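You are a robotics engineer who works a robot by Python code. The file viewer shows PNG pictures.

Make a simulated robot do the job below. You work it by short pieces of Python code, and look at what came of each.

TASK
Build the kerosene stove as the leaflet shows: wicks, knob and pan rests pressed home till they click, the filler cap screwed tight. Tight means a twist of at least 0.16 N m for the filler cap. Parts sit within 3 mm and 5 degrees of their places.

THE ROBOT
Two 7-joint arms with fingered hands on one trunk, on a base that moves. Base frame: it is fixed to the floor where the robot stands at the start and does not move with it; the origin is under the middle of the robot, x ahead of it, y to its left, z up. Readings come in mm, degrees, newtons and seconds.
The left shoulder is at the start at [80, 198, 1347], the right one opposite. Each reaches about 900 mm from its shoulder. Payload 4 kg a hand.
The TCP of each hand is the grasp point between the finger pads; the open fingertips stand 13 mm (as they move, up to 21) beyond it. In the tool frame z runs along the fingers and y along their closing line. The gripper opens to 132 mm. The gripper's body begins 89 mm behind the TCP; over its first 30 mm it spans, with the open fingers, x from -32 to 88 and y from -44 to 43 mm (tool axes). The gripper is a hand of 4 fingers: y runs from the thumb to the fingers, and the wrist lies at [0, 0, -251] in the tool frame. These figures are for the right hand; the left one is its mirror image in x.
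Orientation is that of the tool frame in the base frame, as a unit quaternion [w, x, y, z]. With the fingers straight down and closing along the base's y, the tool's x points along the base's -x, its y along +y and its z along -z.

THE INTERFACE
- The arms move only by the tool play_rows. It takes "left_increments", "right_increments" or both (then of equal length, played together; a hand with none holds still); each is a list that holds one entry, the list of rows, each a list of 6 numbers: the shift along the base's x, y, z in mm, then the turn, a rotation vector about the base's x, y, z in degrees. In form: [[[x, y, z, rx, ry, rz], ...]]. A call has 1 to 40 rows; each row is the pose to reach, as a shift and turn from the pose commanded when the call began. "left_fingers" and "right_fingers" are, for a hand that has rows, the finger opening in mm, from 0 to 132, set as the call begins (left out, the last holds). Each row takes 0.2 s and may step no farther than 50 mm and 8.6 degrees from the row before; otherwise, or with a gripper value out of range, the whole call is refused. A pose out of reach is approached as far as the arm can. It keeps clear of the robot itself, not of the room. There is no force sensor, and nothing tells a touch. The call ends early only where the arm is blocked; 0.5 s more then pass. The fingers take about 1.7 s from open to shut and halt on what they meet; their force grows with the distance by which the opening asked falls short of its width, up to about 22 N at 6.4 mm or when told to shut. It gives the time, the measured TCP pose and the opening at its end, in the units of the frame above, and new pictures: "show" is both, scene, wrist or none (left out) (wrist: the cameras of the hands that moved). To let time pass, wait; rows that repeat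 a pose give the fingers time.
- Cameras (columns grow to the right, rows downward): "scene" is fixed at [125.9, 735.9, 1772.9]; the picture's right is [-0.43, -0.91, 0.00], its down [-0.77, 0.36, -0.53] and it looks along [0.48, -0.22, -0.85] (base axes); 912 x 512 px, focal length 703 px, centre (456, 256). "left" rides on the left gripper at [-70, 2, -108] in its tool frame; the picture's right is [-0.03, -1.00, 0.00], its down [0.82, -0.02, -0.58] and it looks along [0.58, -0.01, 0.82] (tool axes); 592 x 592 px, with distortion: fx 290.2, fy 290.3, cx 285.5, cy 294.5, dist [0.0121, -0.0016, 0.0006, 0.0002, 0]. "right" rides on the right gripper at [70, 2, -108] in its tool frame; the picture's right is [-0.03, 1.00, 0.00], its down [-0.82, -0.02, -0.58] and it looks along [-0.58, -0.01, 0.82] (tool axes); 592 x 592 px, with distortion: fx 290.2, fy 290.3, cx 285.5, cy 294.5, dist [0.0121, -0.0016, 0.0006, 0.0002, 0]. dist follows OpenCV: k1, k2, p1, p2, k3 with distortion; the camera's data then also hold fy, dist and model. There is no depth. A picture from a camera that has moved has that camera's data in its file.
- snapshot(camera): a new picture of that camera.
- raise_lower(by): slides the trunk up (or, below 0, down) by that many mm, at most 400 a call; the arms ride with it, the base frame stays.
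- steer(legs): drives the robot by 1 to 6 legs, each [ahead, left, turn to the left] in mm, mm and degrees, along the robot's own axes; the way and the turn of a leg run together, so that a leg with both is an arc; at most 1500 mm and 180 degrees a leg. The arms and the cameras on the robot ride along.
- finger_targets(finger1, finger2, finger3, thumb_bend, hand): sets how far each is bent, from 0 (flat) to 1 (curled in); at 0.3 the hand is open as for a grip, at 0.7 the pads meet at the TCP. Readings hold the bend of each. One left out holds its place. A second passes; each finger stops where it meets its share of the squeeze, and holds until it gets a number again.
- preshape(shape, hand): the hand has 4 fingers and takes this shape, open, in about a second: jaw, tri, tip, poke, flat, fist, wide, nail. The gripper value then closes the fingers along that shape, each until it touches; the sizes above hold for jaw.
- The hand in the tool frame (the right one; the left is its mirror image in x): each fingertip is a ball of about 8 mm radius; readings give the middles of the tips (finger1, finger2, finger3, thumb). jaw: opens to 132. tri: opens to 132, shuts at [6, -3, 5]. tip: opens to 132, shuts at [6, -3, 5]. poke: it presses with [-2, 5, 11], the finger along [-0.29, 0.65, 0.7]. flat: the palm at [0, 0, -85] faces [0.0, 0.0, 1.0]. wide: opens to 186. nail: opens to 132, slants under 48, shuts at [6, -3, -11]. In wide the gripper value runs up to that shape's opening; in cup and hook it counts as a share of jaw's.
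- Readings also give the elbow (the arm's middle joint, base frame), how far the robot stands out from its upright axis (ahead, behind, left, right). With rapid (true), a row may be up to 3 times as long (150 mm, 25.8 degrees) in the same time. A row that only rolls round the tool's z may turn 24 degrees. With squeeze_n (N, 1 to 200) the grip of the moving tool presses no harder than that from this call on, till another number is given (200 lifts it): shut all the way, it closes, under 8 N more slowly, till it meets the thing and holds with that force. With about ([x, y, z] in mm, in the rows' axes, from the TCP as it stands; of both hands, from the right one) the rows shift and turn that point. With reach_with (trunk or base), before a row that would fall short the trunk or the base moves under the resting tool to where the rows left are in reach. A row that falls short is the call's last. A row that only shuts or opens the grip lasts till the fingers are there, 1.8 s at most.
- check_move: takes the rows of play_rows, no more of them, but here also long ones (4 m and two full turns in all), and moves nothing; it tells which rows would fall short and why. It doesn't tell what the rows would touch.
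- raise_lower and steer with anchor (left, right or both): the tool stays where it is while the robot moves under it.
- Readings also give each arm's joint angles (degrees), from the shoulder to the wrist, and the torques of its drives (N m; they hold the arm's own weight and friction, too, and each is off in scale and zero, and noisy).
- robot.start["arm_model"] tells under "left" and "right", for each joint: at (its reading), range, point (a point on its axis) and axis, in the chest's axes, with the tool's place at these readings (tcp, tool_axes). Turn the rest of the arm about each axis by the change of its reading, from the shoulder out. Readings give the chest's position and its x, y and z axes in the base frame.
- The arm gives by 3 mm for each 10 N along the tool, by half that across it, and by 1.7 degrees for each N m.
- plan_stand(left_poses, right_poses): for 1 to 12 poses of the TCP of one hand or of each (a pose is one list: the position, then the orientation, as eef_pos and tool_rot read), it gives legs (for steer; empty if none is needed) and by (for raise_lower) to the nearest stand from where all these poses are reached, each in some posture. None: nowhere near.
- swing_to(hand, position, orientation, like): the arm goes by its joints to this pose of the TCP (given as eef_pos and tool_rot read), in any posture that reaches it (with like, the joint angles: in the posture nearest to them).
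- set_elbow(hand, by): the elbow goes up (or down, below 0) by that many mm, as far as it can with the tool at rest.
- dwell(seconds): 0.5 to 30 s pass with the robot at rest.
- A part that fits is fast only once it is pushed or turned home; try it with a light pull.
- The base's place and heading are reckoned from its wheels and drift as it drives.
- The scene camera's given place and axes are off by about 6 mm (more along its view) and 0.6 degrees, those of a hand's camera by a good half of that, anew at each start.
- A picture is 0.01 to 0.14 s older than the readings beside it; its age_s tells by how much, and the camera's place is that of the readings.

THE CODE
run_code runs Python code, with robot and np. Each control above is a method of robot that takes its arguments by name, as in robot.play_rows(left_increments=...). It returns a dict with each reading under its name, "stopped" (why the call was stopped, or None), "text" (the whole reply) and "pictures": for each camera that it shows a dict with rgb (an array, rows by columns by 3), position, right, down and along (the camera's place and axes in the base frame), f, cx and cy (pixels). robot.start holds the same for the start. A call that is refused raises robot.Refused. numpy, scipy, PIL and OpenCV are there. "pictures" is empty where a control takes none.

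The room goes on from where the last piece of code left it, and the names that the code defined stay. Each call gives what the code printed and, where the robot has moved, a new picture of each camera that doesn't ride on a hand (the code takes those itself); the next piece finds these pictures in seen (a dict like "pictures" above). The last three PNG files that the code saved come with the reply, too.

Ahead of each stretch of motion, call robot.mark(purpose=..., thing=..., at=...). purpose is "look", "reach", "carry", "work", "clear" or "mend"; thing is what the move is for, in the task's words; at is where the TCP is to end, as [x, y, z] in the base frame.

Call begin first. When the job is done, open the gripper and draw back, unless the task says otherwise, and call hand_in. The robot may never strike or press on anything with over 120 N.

Request:
begin()

```text
The code runs in /workdir/runs/start0.
time: 0.0
left_eef_pos: [288.4, 444.9, 1005.6]
left_tool_rot: [-0.001, 0.0, 1.0, 0.0]
left_gripper_width: 131.8
left_shape: jaw
left_bend: [0.3, 0.3, 0.3, 0.3]
left_fingertips: [[-17.9, 73.6, 5.0], [17.8, 73.9, 4.6], [17.5, -74.3, 4.9], [-17.6, -74.1, 4.9]]
left_joint angles: [50.0, -44.2, 94.4, 67.8, 105.8, 163.9, 145.8]
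left_joint torques: [1.07, 6.81, 15.58, 6.16, -0.12, 0.06, 0.13]
left_elbow: [101.5, 223.5, 1145.9]
right_eef_pos: [465.5, -295.7, 1005.5]
right_tool_rot: [-0.001, 0.0, 1.0, 0.0]
right_gripper_width: 132.0
right_shape: jaw
right_bend: [0.3, 0.3, 0.3, 0.3]
right_fingertips: [[18.7, 74.1, 5.7], [-17.6, 74.6, 5.5], [-18.3, -74.8, 5.0], [17.9, -73.7, 4.6]]
right_joint angles: [14.3, -19.7, 83.1, 54.6, 105.8, 163.9, 1.5]
right_joint torques: [-1.0, 9.05, 11.62, 5.99, -0.1, -0.08, -0.01]
right_elbow: [186.0, -225.7, 1143.8]
trunk travel left (down, up): [-756.0, 84.0]
robot x, y, heading: [1.1, 2.2, 0.1]
stands out: [512.0, 275.0, 527.0, 378.0]
chest position: [2.4, -0.8, 1346.2]
chest axes: [[1.0, 0.0, -0.0013], [0.0, 1.0, -0.0002], [0.0013, 0.0002, 1.0]]
at 0 s; pictures: scene
```

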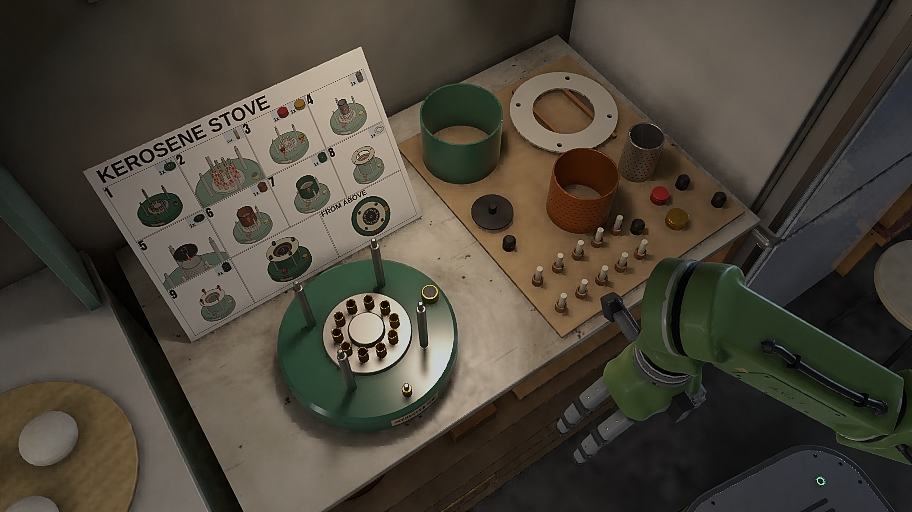

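```python
import numpy as np, cv2, json
from PIL import Image
s=robot.start
print(s.keys())
print({k:v for k,v in s.items() if k not in('pictures','text')})
sc=s['pictures']['scene']
print({k:v for k,v in sc.items() if k!='rgb'})
im=Image.fromarray(sc['rgb'])
im.crop((70,35,440,350)).resize((1480,1260),Image.LANCZOS).save('leaf.png')
r=robot.snapshot(camera='left'); print(r.keys()); 
L=r['pictures']['left']; Image.fromarray(L['rgb']).save('L.png')
print({k:v for k,v in L.items() if k!='rgb'})
r=robot.snapshot(camera='right'); R=r['pictures']['right']; Image.fromarray(R['rgb']).save('R.png')
```

```text
dict_keys(['stopped', 'text', 'time', 'left_eef_pos', 'left_tool_rot', 'left_gripper_width', 'left_shape', 'left_bend', 'left_fingertips', 'left_joint angles', 'left_joint torques', 'left_elbow', 'right_eef_pos', 'right_tool_rot', 'right_gripper_width', 'right_shape', 'right_bend', 'right_fingertips', 'right_joint angles', 'right_joint torques', 'right_elbow', 'trunk travel left (down, up)', 'robot x, y, heading', 'stands out', 'chest position', 'chest axes', 'pictures', 'arm_model'])
{'stopped': None, 'time': 0.0, 'left_eef_pos': [288.4, 444.9, 1005.6], 'left_tool_rot': [-0.001, 0.0, 1.0, 0.0], 'left_gripper_width': 131.8, 'left_shape': 'jaw', 'left_bend': [0.3, 0.3, 0.3, 0.3], 'left_fingertips': [[-17.9, 73.6, 5.0], [17.8, 73.9, 4.6], [17.5, -74.3, 4.9], [-17.6, -74.1, 4.9]], 'left_joint angles': [50.0, -44.2, 94.4, 67.8, 105.8, 163.9, 145.8], 'left_joint torques': [1.07, 6.81, 15.58, 6.16, -0.12, 0.06, 0.13], 'left_elbow': [101.5, 223.5, 1145.9], 'right_eef_pos': [465.5, -295.7, 1005.5], 'right_tool_rot': [-0.001, 0.0, 1.0, 0.0], 'right_gripper_width': 132.0, 'right_shape': 'jaw', 'right_bend': [0.3, 0.3, 0.3, 0.3], 'right_fingertips': [[18.7, 74.1, 5.7], [-17.6, 74.6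, 5.5], [-18.3, -74.8, 5.0], [17.9, -73.7, 4.6]], 'right_joint angles': [14.3, -19.7, 83.1, 54.6, 105.8, 163.9, 1.5], 'right_joint torques': [-1.0, 9.05, 11.62, 5.99, -0.1, -0.08, -0.01], 'right_elbow': [186.0, -225.7, 1143.8], 'trunk travel left (down, up)': [-756.0, 84.0], 'robot x, y, heading': [1.1, 2.2, 0.1], 'stands out': [512.0, 275.0, 527.0, 378.0], 'chest position': [2.4, -0.8, 1346.2], 'chest axes': [[1.0, 0.0, -0.0013], [0.0, 1.0, -0.0002], [0.0013, 0.0002, 1.0]], 'arm_model': {'left': {'at': [50.03, -44.19, 94.45, 67.79, 105.85, 163.86, 145.82], 'range': [[-107.0, 107.0], [-66.0, 124.0], [-26.0, 95.0], [2.0, 147.0], [-164.0, 164.0], [-164.0, 164.0], [-172.0, 172.0]], 'point': [[78.0, 197.3, 100.3], [78.2, 197.3, 0.3], [3.1, 107.6, -120.3], [101.0, 224.2, -199.8], [167.2, 303.2, -185.5], [284.7, 443.5, -87.8], [284.8, 443.5, -157.8]], 'axis': [[-0.0013, -0.0002, 1.0], [0.7664, -0.6424, 0.0009], [0.7664, -0.6424, 0.0009], [0.7664, -0.6424, 0.0009], [-0.5663, -0.6762, -0.4712], [-0.7171, -0.4867, 0.4989], [-0.0017, -0.0002, 1.0]], 'slides': [False, False, False, False, False, False, False], 'tcp': [285.1, 443.6, -339.1], 'tool_axes': [[-1.0, -0.0003, -0.0017], [-0.0003, 1.0, 0.0002], [0.0017, 0.0002, -1.0]]}, 'right': {'at': [14.34, -19.65, 83.14, 54.58, 105.81, 163.88, 1.46], 'range': [[-107.0, 107.0], [-66.0, 124.0], [-26.0, 95.0], [2.0, 147.0], [-164.0, 164.0], [-164.0, 164.0], [-172.0, 172.0]], 'point': [[78.0, -197.8, 100.3], [78.2, -197.8, 0.2], [23.7, -183.8, -158.0], [184.9, -225.0, -200.5], [284.8, -250.5, -186.3], [462.0, -295.9, -88.4], [462.2, -295.8, -158.4]], 'axis': [[0.0013, 0.0002, -1.0], [-0.2476, -0.9688, -0.0005], [-0.2476, -0.9688, -0.0005], [-0.2476, -0.9688, -0.0005], [0.8543, -0.2186, 0.4716], [0.8665, 0.0223, -0.4987], [0.0017, 0.0002, -1.0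]], 'slides': [False, False, False, False, False, False, False], 'tcp': [462.5, -295.8, -339.8], 'tool_axes': [[-1.0, -0.0001, -0.0017], [-0.0001, 1.0, 0.0002], [0.0017, 0.0002, -1.0]]}}}
{'position': array([ 125.9,  735.9, 1772.9]), 'right': array([-0.4252, -0.9051,  0.    ]), 'down': array([-0.7694,  0.3615, -0.5267]), 'along': array([ 0.4767, -0.224 , -0.8501]), 'f': 703.4, 'cx': 456.0, 'cy': 256.0, 'age_s': 0.08}
dict_keys(['stopped', 'text', 'taken', 'pictures'])
{'position': array([ 358.9,  445.5, 1113.9]), 'right': array([ 2.440e-02, -9.997e-01, -4.000e-04]), 'down': array([-0.816 , -0.0202,  0.5777]), 'along': array([-0.5776, -0.0138, -0.8162]), 'f': 290.2, 'cx': 285.5, 'cy': 294.5, 'fy': 290.3, 'dist': array([ 0.0121, -0.0016,  0.0006,  0.0002,  0.    ]), 'model': 'radial', 'age_s': 0.074}
at 0 s; pictures: leaf.png, L.png, R.png
```

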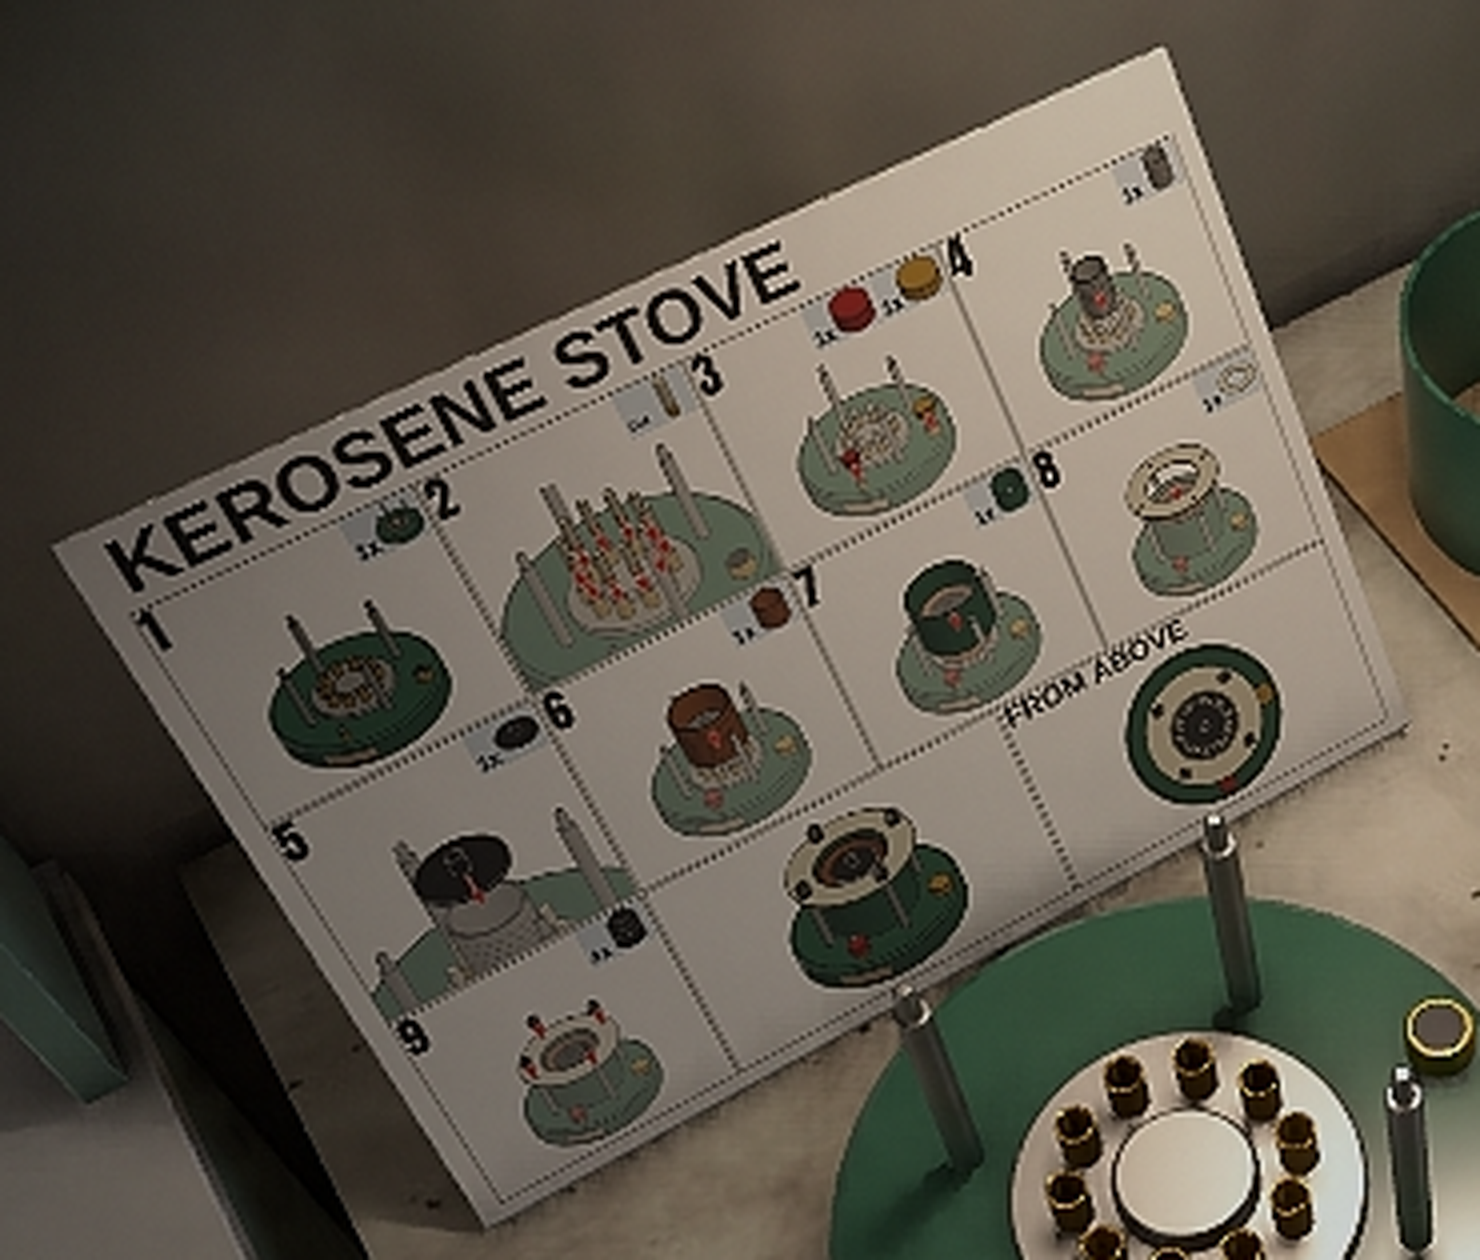

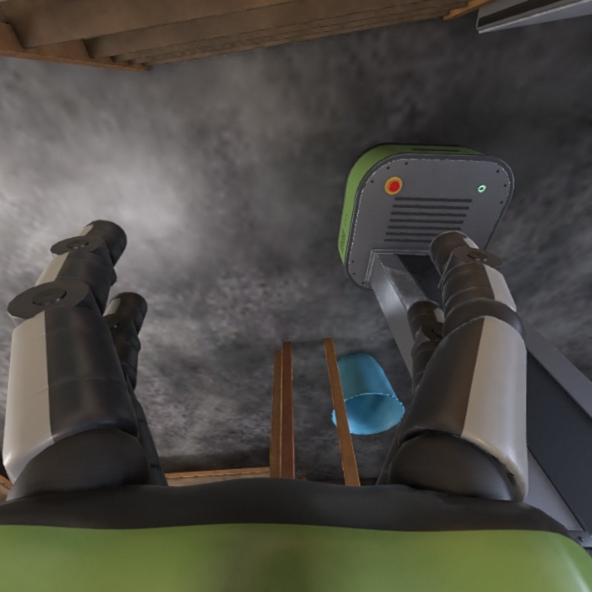

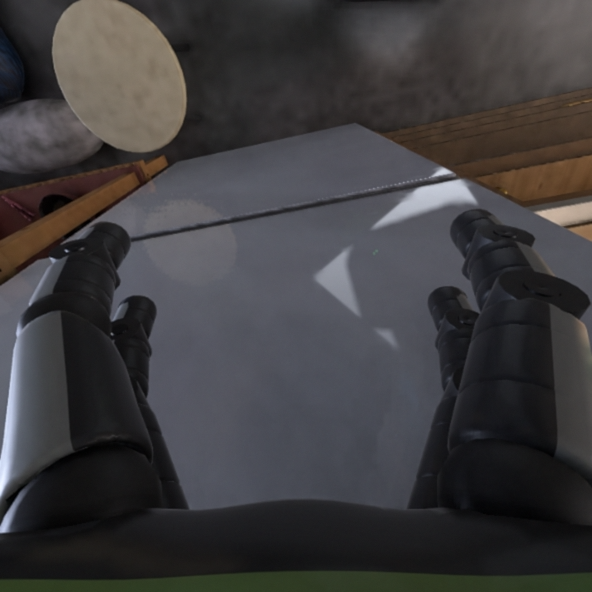

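```python
im.crop((260,220,480,440)).resize((1320,1320),Image.LANCZOS).save('a.png')
im.crop((400,50,760,345)).resize((1440,1180),Image.LANCZOS).save('b.png')
print({k:v for k,v in R.items() if k!='rgb'})
print(s['text'])
```

```text
{'position': array([ 395.6, -294.3, 1112.9]), 'right': array([ 2.520e-02,  9.997e-01, -7.000e-04]), 'down': array([ 0.8166, -0.0202,  0.5769]), 'along': array([ 0.5767, -0.0152, -0.8168]), 'f': 290.2, 'cx': 285.5, 'cy': 294.5, 'fy': 290.3, 'dist': array([ 0.0121, -0.0016,  0.0006,  0.0002,  0.    ]), 'model': 'radial', 'age_s': 0.094}
time: 0.0
left_eef_pos: [288.4, 444.9, 1005.6]
left_tool_rot: [-0.001, 0.0, 1.0, 0.0]
left_gripper_width: 131.8
left_shape: jaw
left_bend: [0.3, 0.3, 0.3, 0.3]
left_fingertips: [[-17.9, 73.6, 5.0], [17.8, 73.9, 4.6], [17.5, -74.3, 4.9], [-17.6, -74.1, 4.9]]
left_joint angles: [50.0, -44.2, 94.4, 67.8, 105.8, 163.9, 145.8]
left_joint torques: [1.07, 6.81, 15.58, 6.16, -0.12, 0.06, 0.13]
left_elbow: [101.5, 223.5, 1145.9]
right_eef_pos: [465.5, -295.7, 1005.5]
right_tool_rot: [-0.001, 0.0, 1.0, 0.0]
right_gripper_width: 132.0
right_shape: jaw
right_bend: [0.3, 0.3, 0.3, 0.3]
right_fingertips: [[18.7, 74.1, 5.7], [-17.6, 74.6, 5.5], [-18.3, -74.8, 5.0], [17.9, -73.7, 4.6]]
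right_joint angles: [14.3, -19.7, 83.1, 54.6, 105.8, 163.9, 1.5]
right_joint torques: [-1.0, 9.05, 11.62, 5.99, -0.1, -0.08, -0.01]
right_elbow: [186.0, -225.7, 1143.8]
trunk travel left (down, up): [-756.0, 84.0]
robot x, y, heading: [1.1, 2.2, 0.1]
stands out: [512.0, 275.0, 527.0, 378.0]
chest position: [2.4, -0.8, 1346.2]
chest axes: [[1.0, 0.0, -0.0013], [0.0, 1.0, -0.0002], [0.0013, 0.0002, 1.0]]
at 0 s; pictures: a.png, b.png
```

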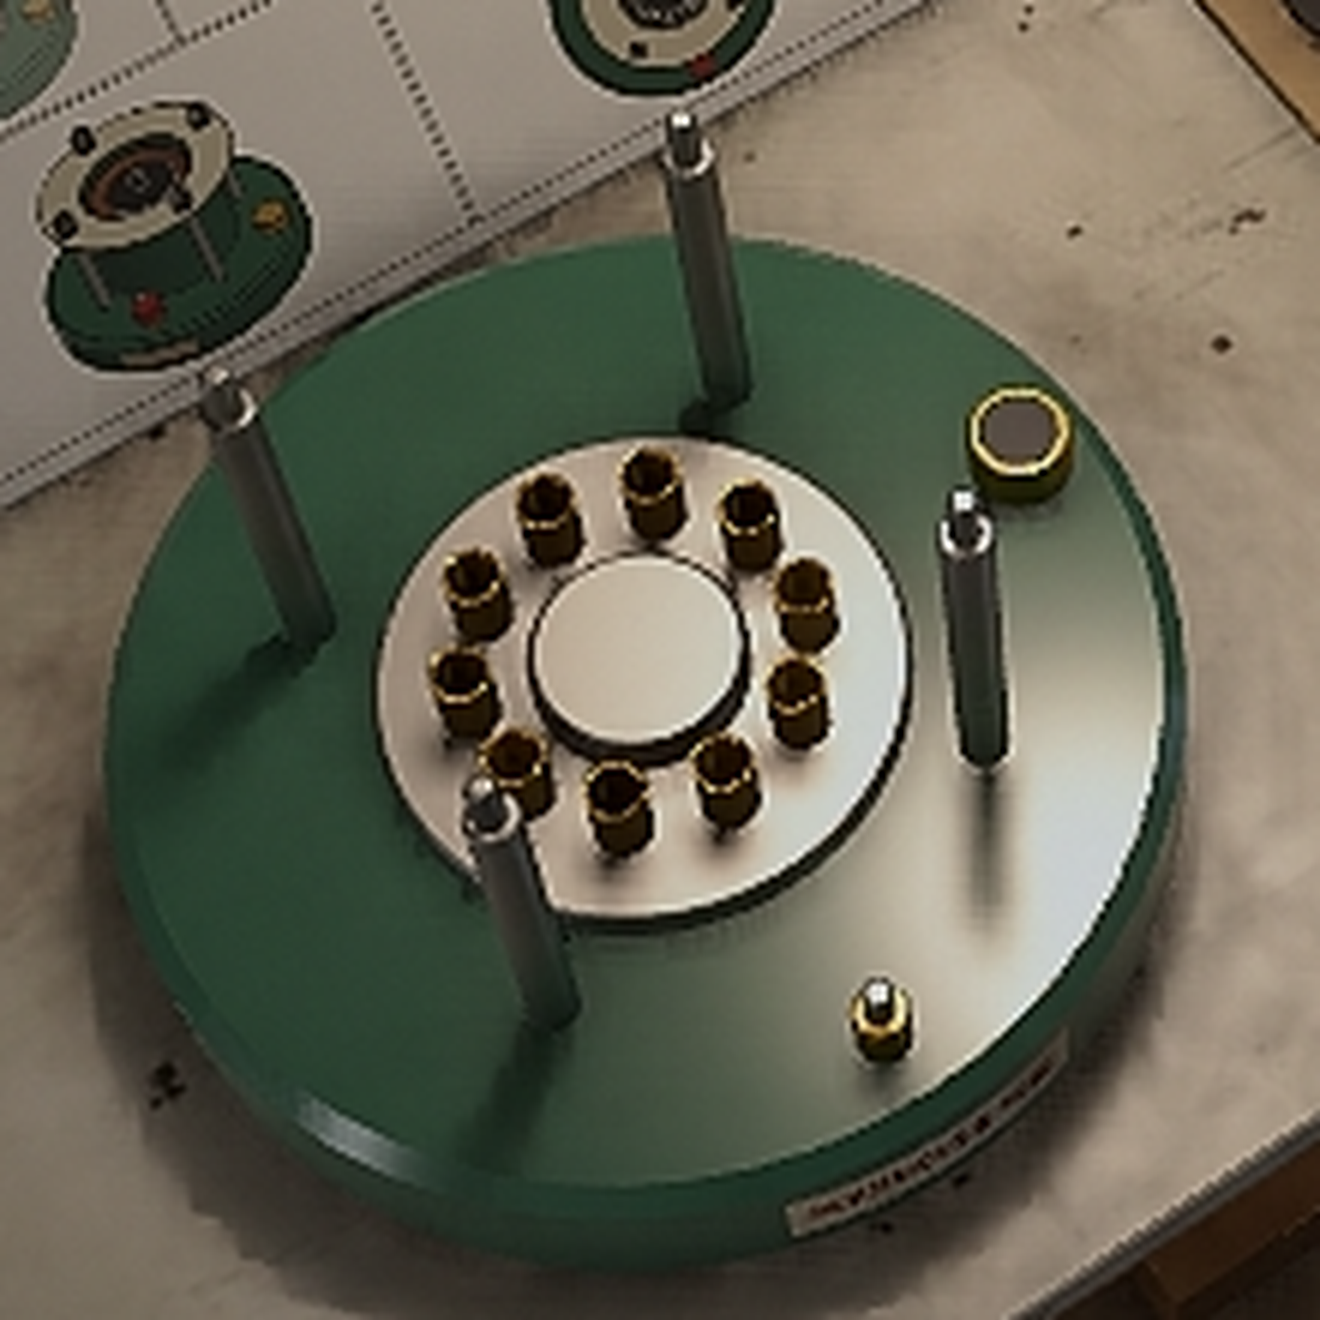

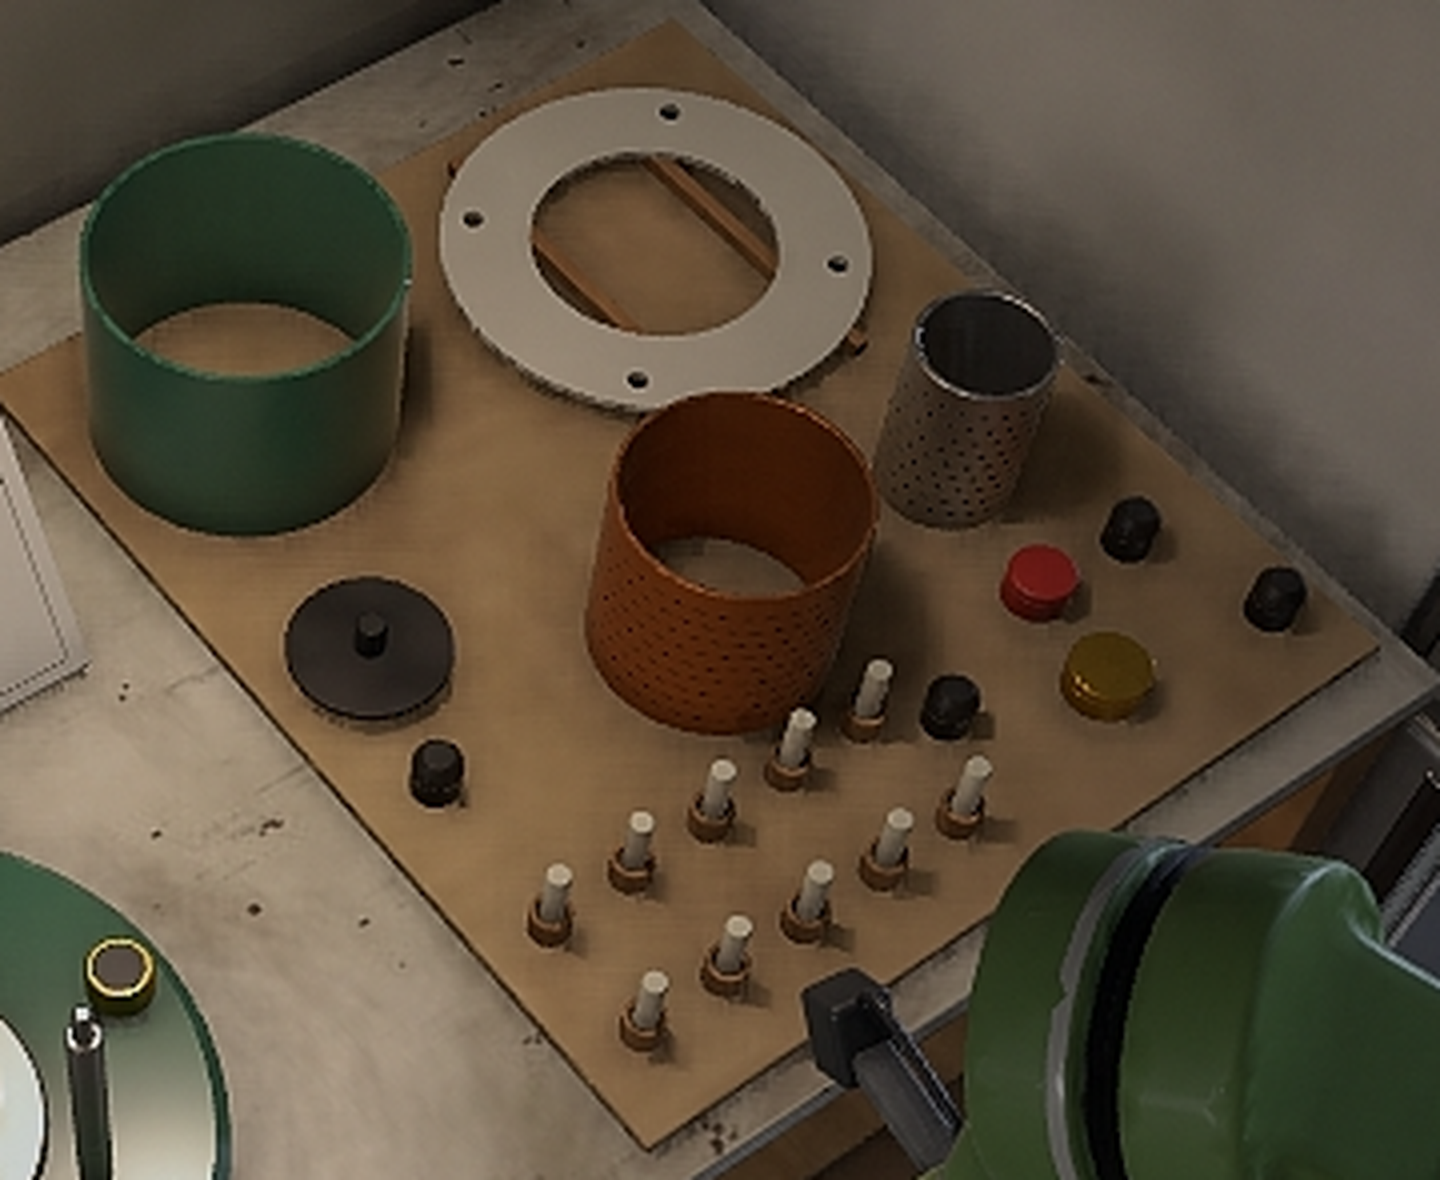

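```python
from scipy.spatial.transform import Rotation as Rot
def ray(c,u,v):
    if 'dist' in c:
        K=np.array([[c['f'],0,c['cx']],[0,c['fy'],c['cy']],[0,0,1.]])
        x,y=cv2.undistortPoints(np.array([[[u,v]]],float),K,np.array(c['dist'],float))[0,0]
    else: x,y=(u-c['cx'])/c['f'],(v-c['cy'])/c['f']
    d=np.array(c['along'])+x*np.array(c['right'])+y*np.array(c['down'])
    return np.array(c['position'],float),d/np.linalg.norm(d)
def onz(c,u,v,z):
    o,d=ray(c,u,v); return o+d*(z-o[2])/d[2]
def proj(c,P):
    P=np.atleast_2d(P)-np.array(c['position']); M=np.array([c['right'],c['down'],c['along']])
    q=P@M.T; x=q[:,0]/q[:,2]; y=q[:,1]/q[:,2]
    if 'dist' in c:
        k1,k2,p1,p2,k3=c['dist']; r2=x*x+y*y; g=1+k1*r2+k2*r2*r2
        x,y=x*g+2*p1*x*y+p2*(r2+2*x*x), y*g+p1*(r2+2*y*y)+2*p2*x*y
    return np.c_[c['cx']+c['f']*x,c['cy']+c.get('fy',c['f'])*y]
np.set_printoptions(precision=2,suppress=True,linewidth=160)
pts={'tablefrontR':(759,222),'tablefrontL':(335,504),'tablebackR':(556,36),'boardFL':(562,336),'boardFR':(745,212),'boardBR':(568,55),'boardBL':(399,145),'stove':(366,345),'wickFL':(561,308),'wickBR':(616,231),'ring':(564,112),'leafTR':(361,47),'leafBR':(422,217),'leafBL':(192,341)}
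for z in (700,750,800,850):
    print(z)
    for k,p in pts.items(): print('  ',k,onz(sc,*p,z))
print(proj(sc,[[288.4+18,444.9+74,1000.6],[288.4-18,444.9+74,1000.6],[358.9,445.5,1113.9]]))
```

```text
700
   tablefrontR [556.2  -85.53 700.  ]
   tablefrontL [414.45 797.17 700.  ]
   tablebackR [1154.23    6.81  700.  ]
   boardFL [509.22 359.47 700.  ]
   boardFR [585.61 -76.15 700.  ]
   boardBR [1090.32   12.93  700.  ]
   boardBL [1010.78  445.36  700.  ]
   stove [633.54 662.81 700.  ]
   wickFL [555.95 334.77 700.  ]
   wickBR [651.56 164.56 700.  ]
   ring [948.24 104.29 700.  ]
   leafTR [1305.74  412.34  700.  ]
   leafBR [831.56 474.12 700.  ]
   leafBL [763.84 923.05 700.  ]
750
   tablefrontR [536.14 -47.25 750.  ]
   tablefrontL [401.   794.32 750.  ]
   tablebackR [1106.31   40.79  750.  ]
   boardFL [491.35 377.01 750.  ]
   boardFR [564.19 -38.31 750.  ]
   boardBR [1045.37   46.63  750.  ]
   boardBL [969.54 458.9  750.  ]
   stove [609.88 666.22 750.  ]
   wickFL [535.9  353.47 750.  ]
   wickBR [627.06 191.18 750.  ]
   ring [909.92 133.72 750.  ]
   leafTR [1250.76  427.42  750.  ]
   leafBR [798.67 486.32 750.  ]
   leafBL [734.11 914.33 750.  ]
800
   tablefrontR [516.09  -8.97 800.  ]
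   tablefrontL [387.56 791.46 800.  ]
   tablebackR [1058.38   74.77  800.  ]
   boardFL [473.49 394.55 800.  ]
   boardFR [542.76  -0.46 800.  ]
   boardBR [1000.43   80.32  800.  ]
   boardBL [928.3  472.44 800.  ]
   stove [586.22 669.62 800.  ]
   wickFL [515.86 372.16 800.  ]
   wickBR [602.56 217.81 800.  ]
   ring [871.59 163.16 800.  ]
   leafTR [1195.77  442.5   800.  ]
   leafBR [765.79 498.52 800.  ]
   leafBL [704.38 905.6  800.  ]
850
   tablefrontR [496.04  29.31 850.  ]
   tablefrontL [374.11 788.6  850.  ]
   tablebackR [1010.46  108.74  850.  ]
   boardFL [455.63 412.09 850.  ]
   boardFR [521.34  37.38 850.  ]
   boardBR [955.49 114.01 850.  ]
   boardBL [887.06 485.98 850.  ]
   stove [562.57 673.03 850.  ]
   wickFL [495.82 390.86 850.  ]
   wickBR [578.07 244.44 850.  ]
   ring [833.27 192.59 850.  ]
   leafTR [1140.79  457.58  850.  ]
   leafBR [732.9  510.72 850.  ]
   leafBL [674.65 896.88 850.  ]
[[562.38 424.43]
 [578.65 453.33]
 [612.44 316.03]]
at 0 s; pictures: none, as the robot has not moved
```

```python
AM=s['arm_model']
def fk(hand,q,pts=False):
    m=AM[hand]; Rr=np.eye(3); t=np.zeros(3); P=[]
    for i in range(7):
        p=np.array(m['point'][i]); a=np.array(m['axis'][i]); a=a/np.linalg.norm(a)
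        P.append(Rr@p+t)
        Ri=Rot.from_rotvec(a*np.radians(q[i]-m['at'][i])).as_matrix()
        t=Rr@(p-Ri@p)+t; Rr=Rr@Ri
    T=Rr@np.array(m['tcp'])+t; A=Rr@np.array(m['tool_axes']).T
    return (T,A,np.array(P)) if pts else (T,A)
from scipy.optimize import least_squares
def ikpos(hand,p,zax=(0,0,-1),q0=None):
    m=AM[hand]; lo,hi=np.array(m['range']).T
    q0=np.clip(np.array(m['at'] if q0 is None else q0),lo+.5,hi-.5)
    def f(q):
        T,A=fk(hand,q); return np.r_[T-p,(A[:,2]-np.array(zax))*300]
    r=least_squares(f,q0,bounds=(lo,hi),max_nfev=60)
    return np.linalg.norm(r.fun),r.x
for dz in (-550,-450,-400,-350,-300,-250,-200,-150):
    out=[]
    q=None
    for d in range(200,760,40):
        e,q=ikpos('left',np.array([78+d,197.3,dz]),q0=q); out.append('%d:%.0f'%(d,e))
    print(dz,' '.join(out))
for z in (150,200,250,300):
    print(z,[onz(L,*p,z) for p in ((400,157),(490,158),(358,200),(513,185))],[onz(sc,*p,z) for p in ((800,447),(690,505),(820,481))], onz(L,481,188,z))
print('floor',[onz(L,*p,0) for p in ((150,68),(300,40),(440,18),(0,55))])
```

```text
-550 200:0 240:3 280:4 320:5 360:5 400:6 440:0 480:2 520:0 560:0 600:19 640:48 680:77 720:107
-450 200:0 240:0 280:0 320:0 360:1 400:1 440:2 480:2 520:3 560:0 600:0 640:18 680:48 720:79
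-400 200:0 240:0 280:0 320:0 360:4 400:4 440:0 480:0 520:0 560:0 600:6 640:8 680:38 720:69
-350 200:12 240:0 280:0 320:0 360:0 400:1 440:0 480:5 520:8 560:4 600:11 640:9 680:31 720:62
-300 200:49 240:30 280:29 320:28 360:20 400:4 440:0 480:4 520:7 560:4 600:0 640:5 680:27 720:57
-250 200:85 240:66 280:64 320:64 360:57 400:40 440:12 480:7 520:0 560:0 600:0 640:0 680:25 720:56
-200 200:119 240:101 280:97 320:99 360:93 400:73 440:36 480:0 520:0 560:0 600:0 640:0 680:27 720:57
-150 200:151 240:136 280:131 320:134 360:127 400:91 440:54 480:24 520:10 560:0 600:0 640:6 680:31 720:61
150 [array([197.07,  94.05, 150.  ]), array([ 199.76, -178.68,  150.  ]), array([ 64.91, 199.24, 150.  ]), array([ 122.89, -285.7 ,  150.  ])] [array([ 223.68, -193.08,  150.  ]), array([224.36, 114.12, 150.  ]), array([ 142.71, -183.02,  150.  ])] [ 111.65 -188.38  150.  ]
200 [array([205.46, 112.28, 200.  ]), array([ 208.02, -146.3 ,  200.  ]), array([ 80.16, 212.01, 200.  ]), array([ 135.14, -247.77,  200.  ])] [array([ 220.66, -164.46,  200.  ]), array([221.32, 133.28, 200.  ]), array([ 142.2 , -154.71,  200.  ])] [ 124.47 -155.5   200.  ]
250 [array([213.86, 130.51, 250.  ]), array([ 216.27, -113.93,  250.  ]), array([ 95.41, 224.79, 250.  ]), array([ 147.38, -209.84,  250.  ])] [array([ 217.65, -135.84,  250.  ]), array([218.29, 152.44, 250.  ]), array([ 141.68, -126.4 ,  250.  ])] [ 137.3  -122.62  250.  ]
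300 [array([222.25, 148.74, 300.  ]), array([224.53, -81.55, 300.  ]), array([110.66, 237.56, 300.  ]), array([ 159.62, -171.91,  300.  ])] [array([ 214.64, -107.22,  300.  ]), array([215.26, 171.59, 300.  ]), array([141.16, -98.09, 300.  ])] [150.13 -89.74 300.  ]
floor [array([397.07, 855.62,   0.  ]), array([472.2 , 406.96,   0.  ]), array([526.31,  19.14,   0.  ]), array([ 413.84, 1287.98,    0.  ])]
at 0 s; pictures: none, as the robot has not moved
```

```python
th=np.radians(9.2); U=np.array([np.cos(th),np.sin(th),0]); V=np.array([-np.sin(th),np.cos(th),0])
uv=lambda p:np.array([p@U,p@V,p[2]])
print('door floor',[uv(onz(R,*p,z)) for z in (0,60) for p in ((357,124),(170,165),(260,143))])
for z in (400,500,700): print('stool',z,[uv(onz(R,*p,z)) for p in ((120,75),(186,100),(53,45),(140,152))], uv(onz(sc,875,275,z)))
print('red',[uv(onz(R,*p,z)) for z in (0,300,600) for p in ((165,160),(0,270))])
# vertical door edge: bearing from both cameras
for p in ((357,124),(460,178),(590,240)): 
    o,d=ray(R,*p); print(uv(o),uv(d))
for p in ((765,237),(912,25),(800,200),(745,275)):
    o,d=ray(sc,*p); print(uv(o),uv(d), [uv(onz(sc,*p,z)) for z in (600,800,1000)])
im.crop((660,0,912,512)).resize((756,1536),Image.LANCZOS).point(lambda v:255*(v/255)**0.6).save('a.png')
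Image.fromarray(R['rgb']).resize((1184,1184),Image.LANCZOS).point(lambda v:255*(v/255)**0.7).save('b.png')
```

```text
door floor [array([ 480.63, -139.81,    0.  ]), array([ 484.98, -799.88,    0.  ]), array([ 475.56, -468.36,    0.  ]), array([ 473.24, -151.34,   60.  ]), array([ 477.35, -775.83,   60.  ]), array([ 468.44, -462.19,   60.  ])]
stool 400 [array([ 263.5 , -667.79,  400.  ]), array([ 324.77, -556.82,  400.  ]), array([ 200.59, -767.09,  400.  ]), array([ 396.79, -693.95,  400.  ])] [ 368.34 -526.44  400.  ]
stool 500 [array([ 274.71, -623.74,  500.  ]), array([ 327.39, -528.34,  500.  ]), array([ 220.63, -709.11,  500.  ]), array([ 389.31, -646.23,  500.  ])] [ 359.13 -436.65  500.  ]
stool 700 [array([ 297.15, -535.64,  700.  ]), array([ 332.63, -471.37,  700.  ]), array([ 260.71, -593.16,  700.  ]), array([ 374.35, -550.79,  700.  ])] [ 340.72 -257.07  700.  ]
red [array([ 466.4 , -810.42,    0.  ]), array([  754.37, -1708.3 ,     0.  ]), array([ 433.26, -687.32,  300.  ]), array([  643.6 , -1343.16,   300.  ]), array([ 400.12, -564.22,  600.  ]), array([ 532.84, -978.02,  600.  ])]
[ 343.46 -353.76 1112.9 ] [ 0.12  0.19 -0.97]
[ 343.46 -353.76 1112.9 ] [ 0.29  0.44 -0.85]
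[ 343.46 -353.76 1112.9 ] [ 0.42  0.65 -0.64]
[ 241.94  706.3  1772.9 ] [ 0.19 -0.62 -0.77] [array([ 530.65, -237.94,  600.  ]), array([481.42, -76.93, 800.  ]), array([ 432.19,   84.08, 1000.  ])]
[ 241.94  706.3  1772.9 ] [ 0.24 -0.8  -0.55] [array([  760.35, -1008.65,   600.  ]), array([ 671.95, -716.22,  800.  ]), array([ 583.55, -423.79, 1000.  ])]
[ 241.94  706.3  1772.9 ] [ 0.19 -0.66 -0.72] [array([ 553.36, -366.56,  600.  ]), array([ 500.25, -183.62,  800.  ]), array([ 447.15,   -0.67, 1000.  ])]
[ 241.94  706.3  1772.9 ] [ 0.17 -0.58 -0.8 ] [array([ 491.48, -139.83,  600.  ]), array([448.93,   4.45, 800.  ]), array([ 406.38,  148.73, 1000.  ])]
at 0 s; pictures: a.png, b.png
```

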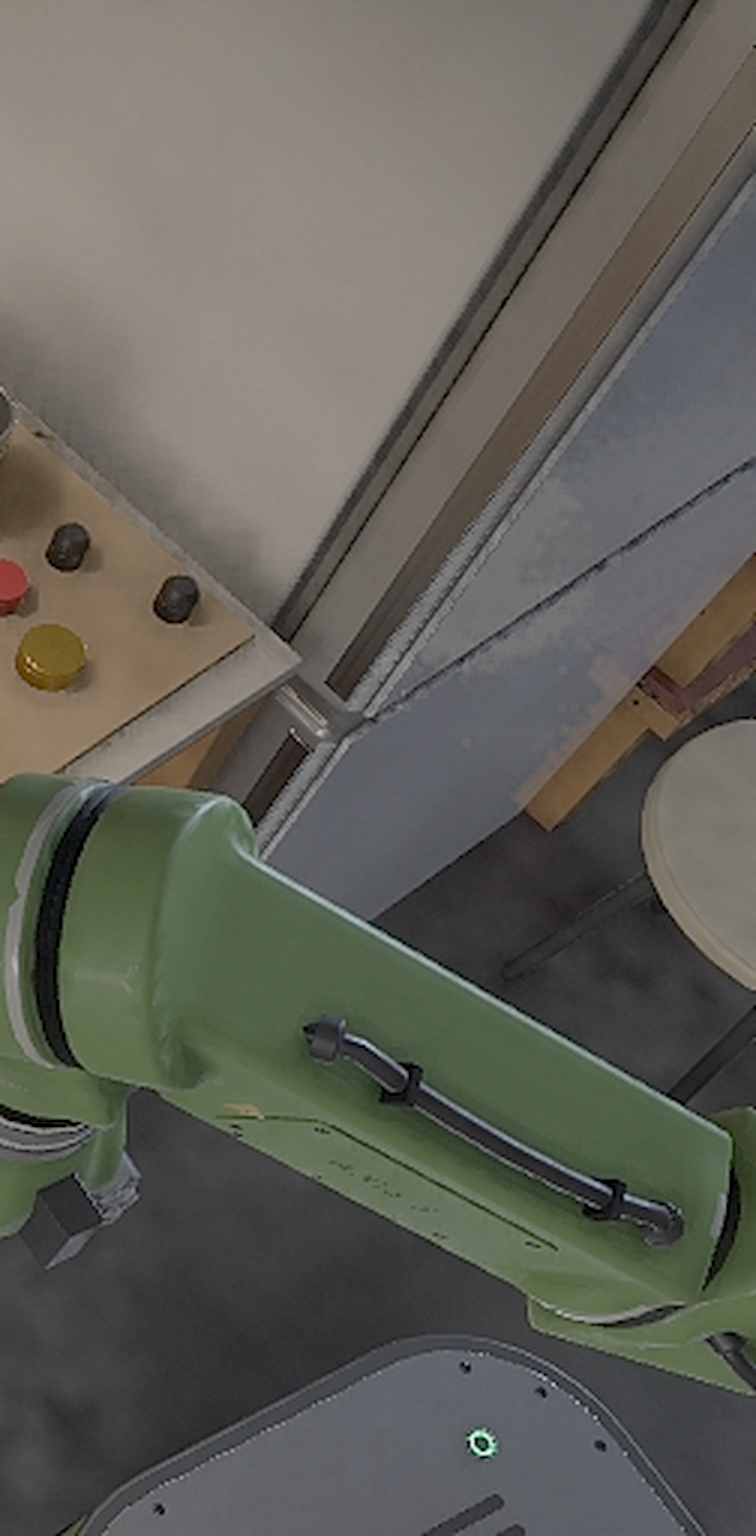

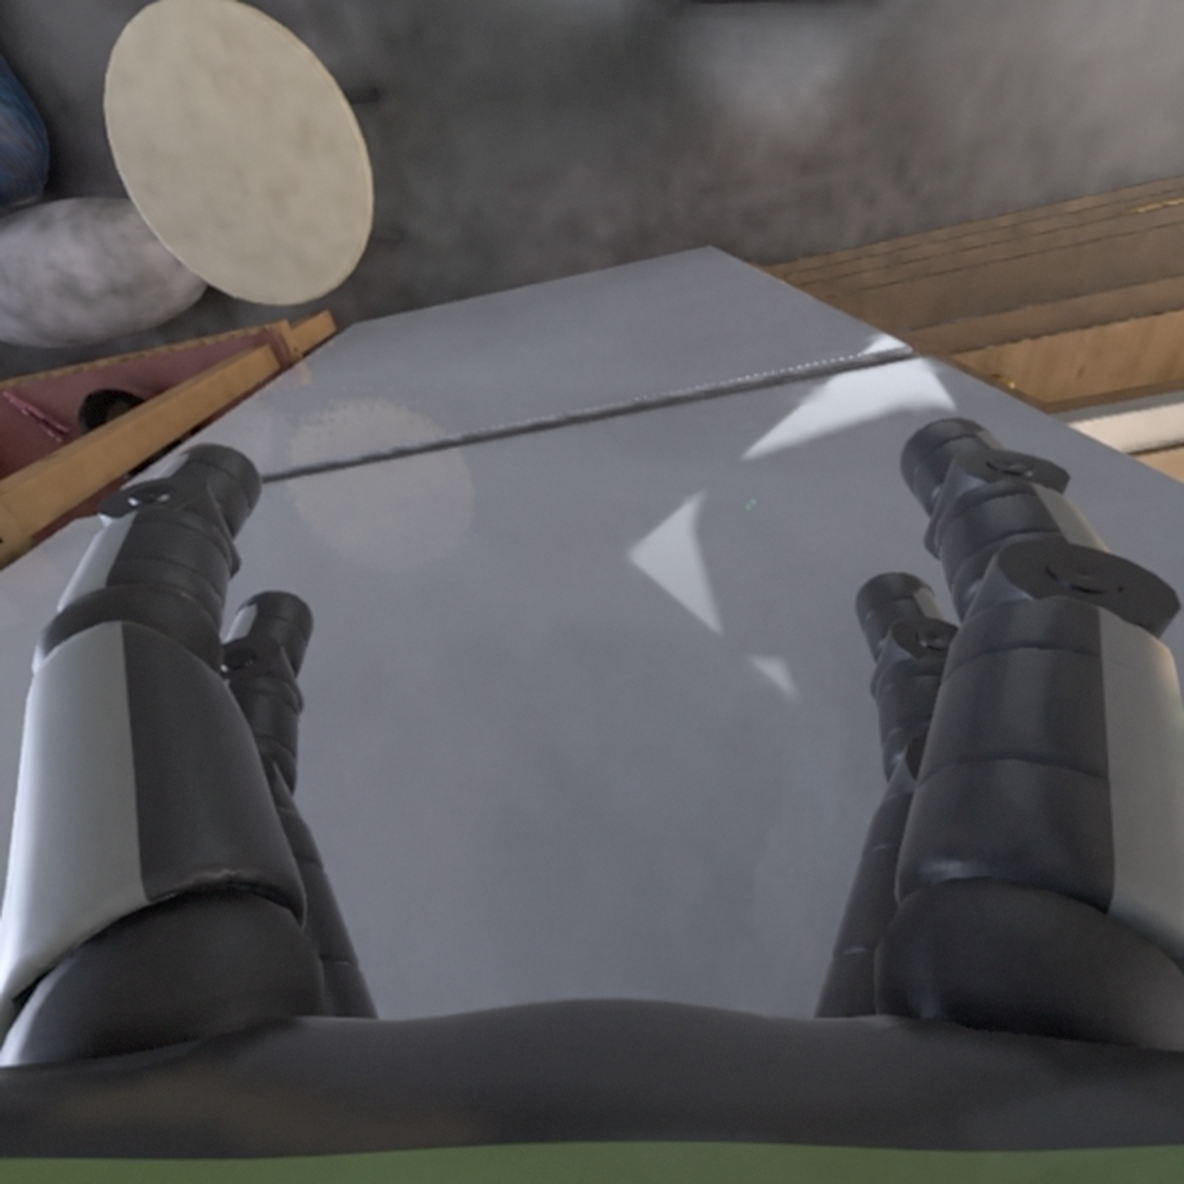

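```python
Image.fromarray(R['rgb']).crop((512,160,592,260)).resize((960,1200),Image.BICUBIC).save('a.png')
def plane_from(c,p1,p2):
    o,d1=ray(c,*p1); _,d2=ray(c,*p2); n=np.cross(d1,d2); return o,n/np.linalg.norm(n)
def hit(c,p,pl):
    o,d=ray(c,*p); return o+d*((pl[0]-o)@pl[1])/(d@pl[1])
tf=plane_from(sc,(759,222),(335,504)); bf=plane_from(sc,(562,336),(745,212))
for p in ((585,203),(585,218),(585,222)): print(p,uv(hit(R,p,tf)))
for p in ((585,230),(585,226)): print('board',p,uv(hit(R,p,bf)))
print('base bottom',[onz(L,*p,z) for z in (20,60) for p in ((400,145),(470,148),(340,230),(350,175))])
Image.fromarray(L['rgb']).crop((320,120,540,320)).resize((1100,1000),Image.BICUBIC).save('b.png')
```

```text
(585, 203) [515.68 -32.19 772.38]
(585, 218) [496.84 -91.01 840.71]
(585, 222) [ 492.88 -103.36  855.05]
board (585, 230) [535.27 -45.81 799.63]
board (585, 226) [539.87 -31.66 783.22]
base bottom [array([212.04,  56.11,  20.  ]), array([ 207.72, -182.22,   20.  ]), array([-94.88, 217.48,  20.  ]), array([112.95, 209.65,  20.  ]), array([217.41,  70.34,  60.  ]), array([ 213.25, -159.27,   60.  ]), array([-78.29, 225.82,  60.  ]), array([121.94, 218.28,  60.  ])]
at 0 s; pictures: a.png, b.png
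```

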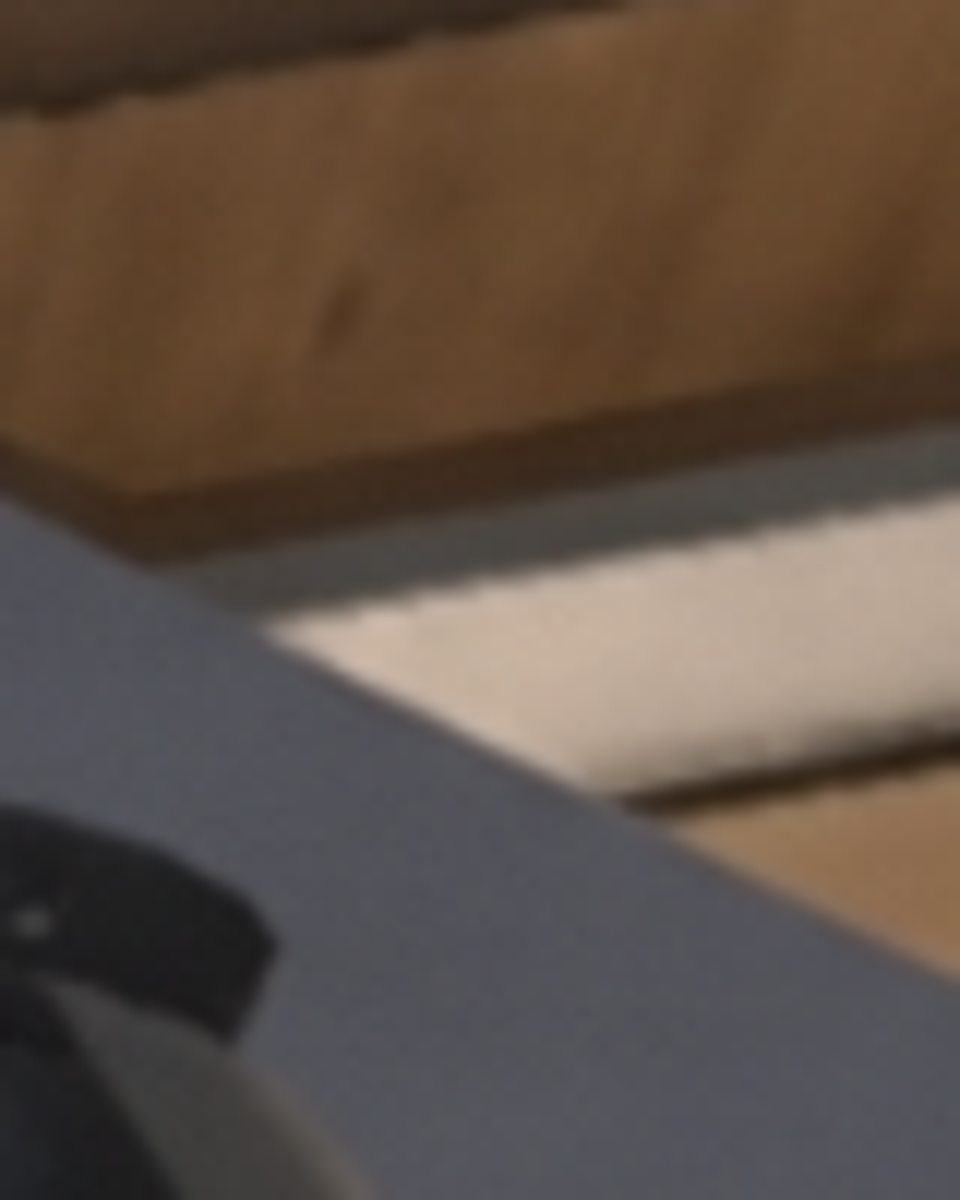

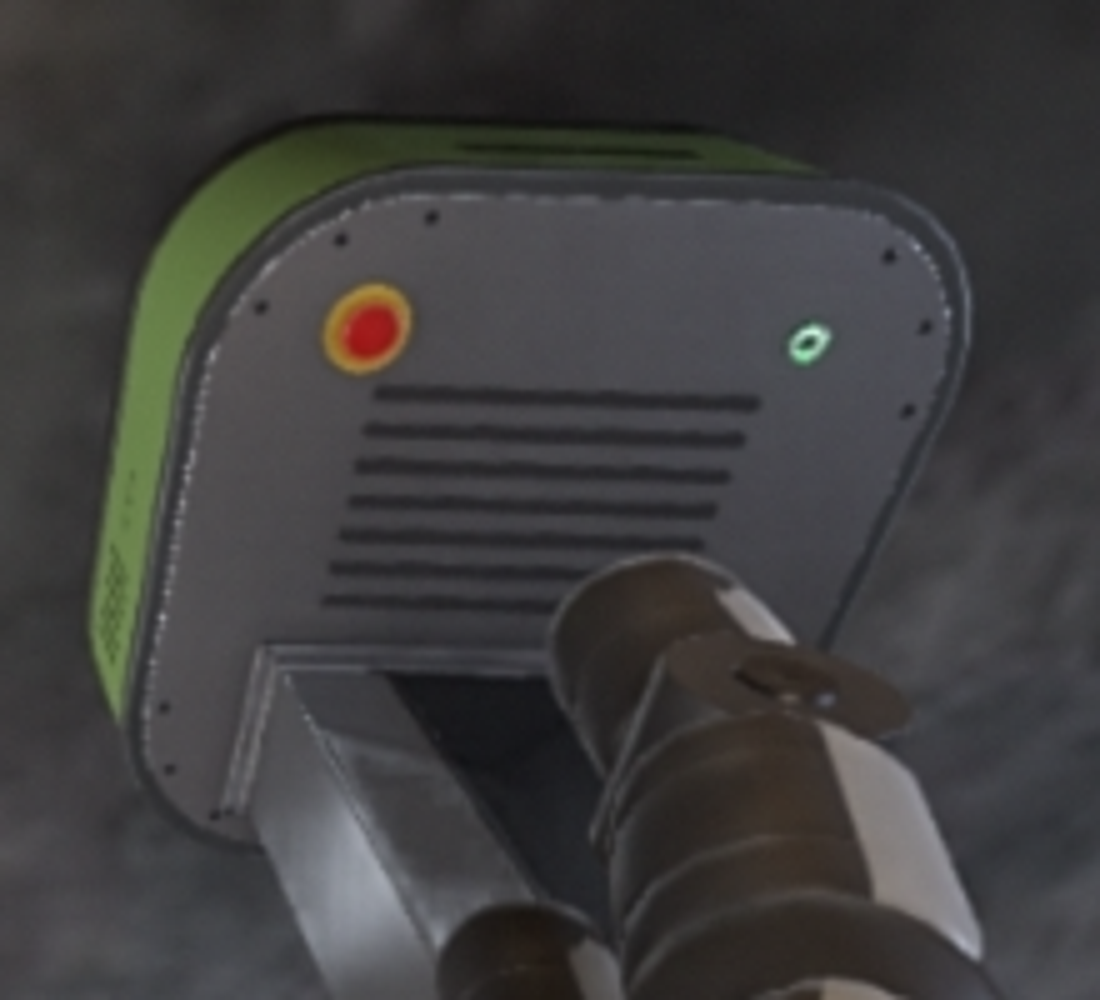

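```python
zt=777
def b2(x,y): return (400+x/4-0.5,50+y/4-0.5)
def a2(x,y): return (260+x/6-0.5,220+y/6-0.5)
def height(c,pb,pt,z0):
    B=onz(c,*pb,z0); zs=np.arange(0,200,0.5); e=np.linalg.norm(proj(c,B+np.c_[0*zs,0*zs,zs])-np.array(pt),axis=1); return B,zs[e.argmin()],e.min()
for k,(pb,pt) in dict(green=((245,412),(246,256)),orange=((714,632),(744,494)),gray=((948,468),(986,343)),wick1=((643,1032),(655,980)),rest=((435,785),(439,756)),restR=((1272,610),(1281,582)),restR2=((1128,542),(1137,512)),knob=((1036,592),(1041,571)),cap=((1106,684),(1110,667))).items():
    B,h,e=height(sc,b2(*pb),b2(*pt),zt); print(k,B,uv(B),h,e)
print('ring',uv(onz(sc,*b2(656,243),zt+15)),np.linalg.norm(onz(sc,*b2(440,235),zt+15)-onz(sc,*b2(872,265),zt+15)))
print('disc',uv(onz(sc,*b2(370,646),zt+8)))
for k,(pb,pt) in dict(p1=((728,400),(681,120)),p2=((982,755),(962,494)),p3=((555,1012),(482,790)),p4=((312,635),(217,378))).items():
    B,h,e=height(sc,a2(*pb),a2(*pt),zt+55); print(k,B,uv(B),h,e)
print('stove',uv(onz(sc,*a2(640,650),zt+70)))
print('leaf',[uv(onz(sc,*p,zt)) for p in ((422,217),(192,341))])
def quat(yaw,tilt=0):
    # left hand, fingers down; yaw = direction (deg from +x) in which its camera looks (tool +x)
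    A=Rot.from_euler('z',yaw,degrees=True)*Rot.from_euler('y',-tilt,degrees=True)*Rot.from_matrix(np.diag([1,-1,-1.]))
    x,y,z,w=A.as_quat(); return [w,x,y,z]
xy=lambda u,v,z:list(u*U+v*V+[0,0,z])
poses=[xy(900,10,790)+quat(0),xy(938,223,860)+quat(0),xy(697,564,860)+quat(30),xy(697,564,1030)+quat(30),xy(580,290,815)+quat(0),xy(576,-73,795)+quat(-30),xy(760,630,950)+quat(30)]
r=robot.plan_stand(left_poses=poses); print(r['text'])
```

```text
green [882.61 370.71 777.  ] [930.53 224.83 777.  ] 102.5 0.16585394672178427
orange [683.95 239.15 777.  ] [713.39 126.73 777.  ] 95.0 1.1795794727601225
gray [717.89  97.15 777.  ] [724.19 -18.88 777.  ] 83.0 1.1891159490865515
wick1 [526.37 364.2  777.  ] [577.83 275.36 777.  ] 42.5 0.5317010208799364
rest [665.36 385.38 777.  ] [718.42 274.05 777.  ] 22.5 0.1407703633790323
restR [590.47  12.36 777.  ] [584.85 -82.2  777.  ] 18.5 1.3156158915907492
restR2 [648.32  47.77 777.  ] [647.62 -56.5  777.  ] 20.5 1.007308724226814
knob [642.54 100.25 777.  ] [650.3   -3.77 777.  ] 14.5 0.8486516740615019
cap [588.52 100.61 777.  ] [597.03   5.22 777.  ] 11.5 0.9001602039275292
ring [895.76  14.05 792.  ] 202.2665726564009
disc [787.38 258.24 785.  ]
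p1 [653.27 615.39 832.  ] [743.26 503.03 832.  ] 130.5 0.7574755637308265
p2 [535.13 596.52 832.  ] [623.62 503.29 832.  ] 134.5 0.747795983639911
p3 [517.5  713.84 832.  ] [624.97 621.92 832.  ] 126.5 0.4482415102465536
p4 [635.16 733.36 832.  ] [744.24 622.38 832.  ] 127.5 0.9396039251532016
stove [687.72 559.92 847.  ]
leaf [array([849.67, 361.71, 777.  ]), array([854.25, 783.11, 777.  ])]
legs: [[225.0, 75.0, 0.0], [0.0, 0.0, -30.0]]
by: -100.0
at 0 s; pictures: scene
```

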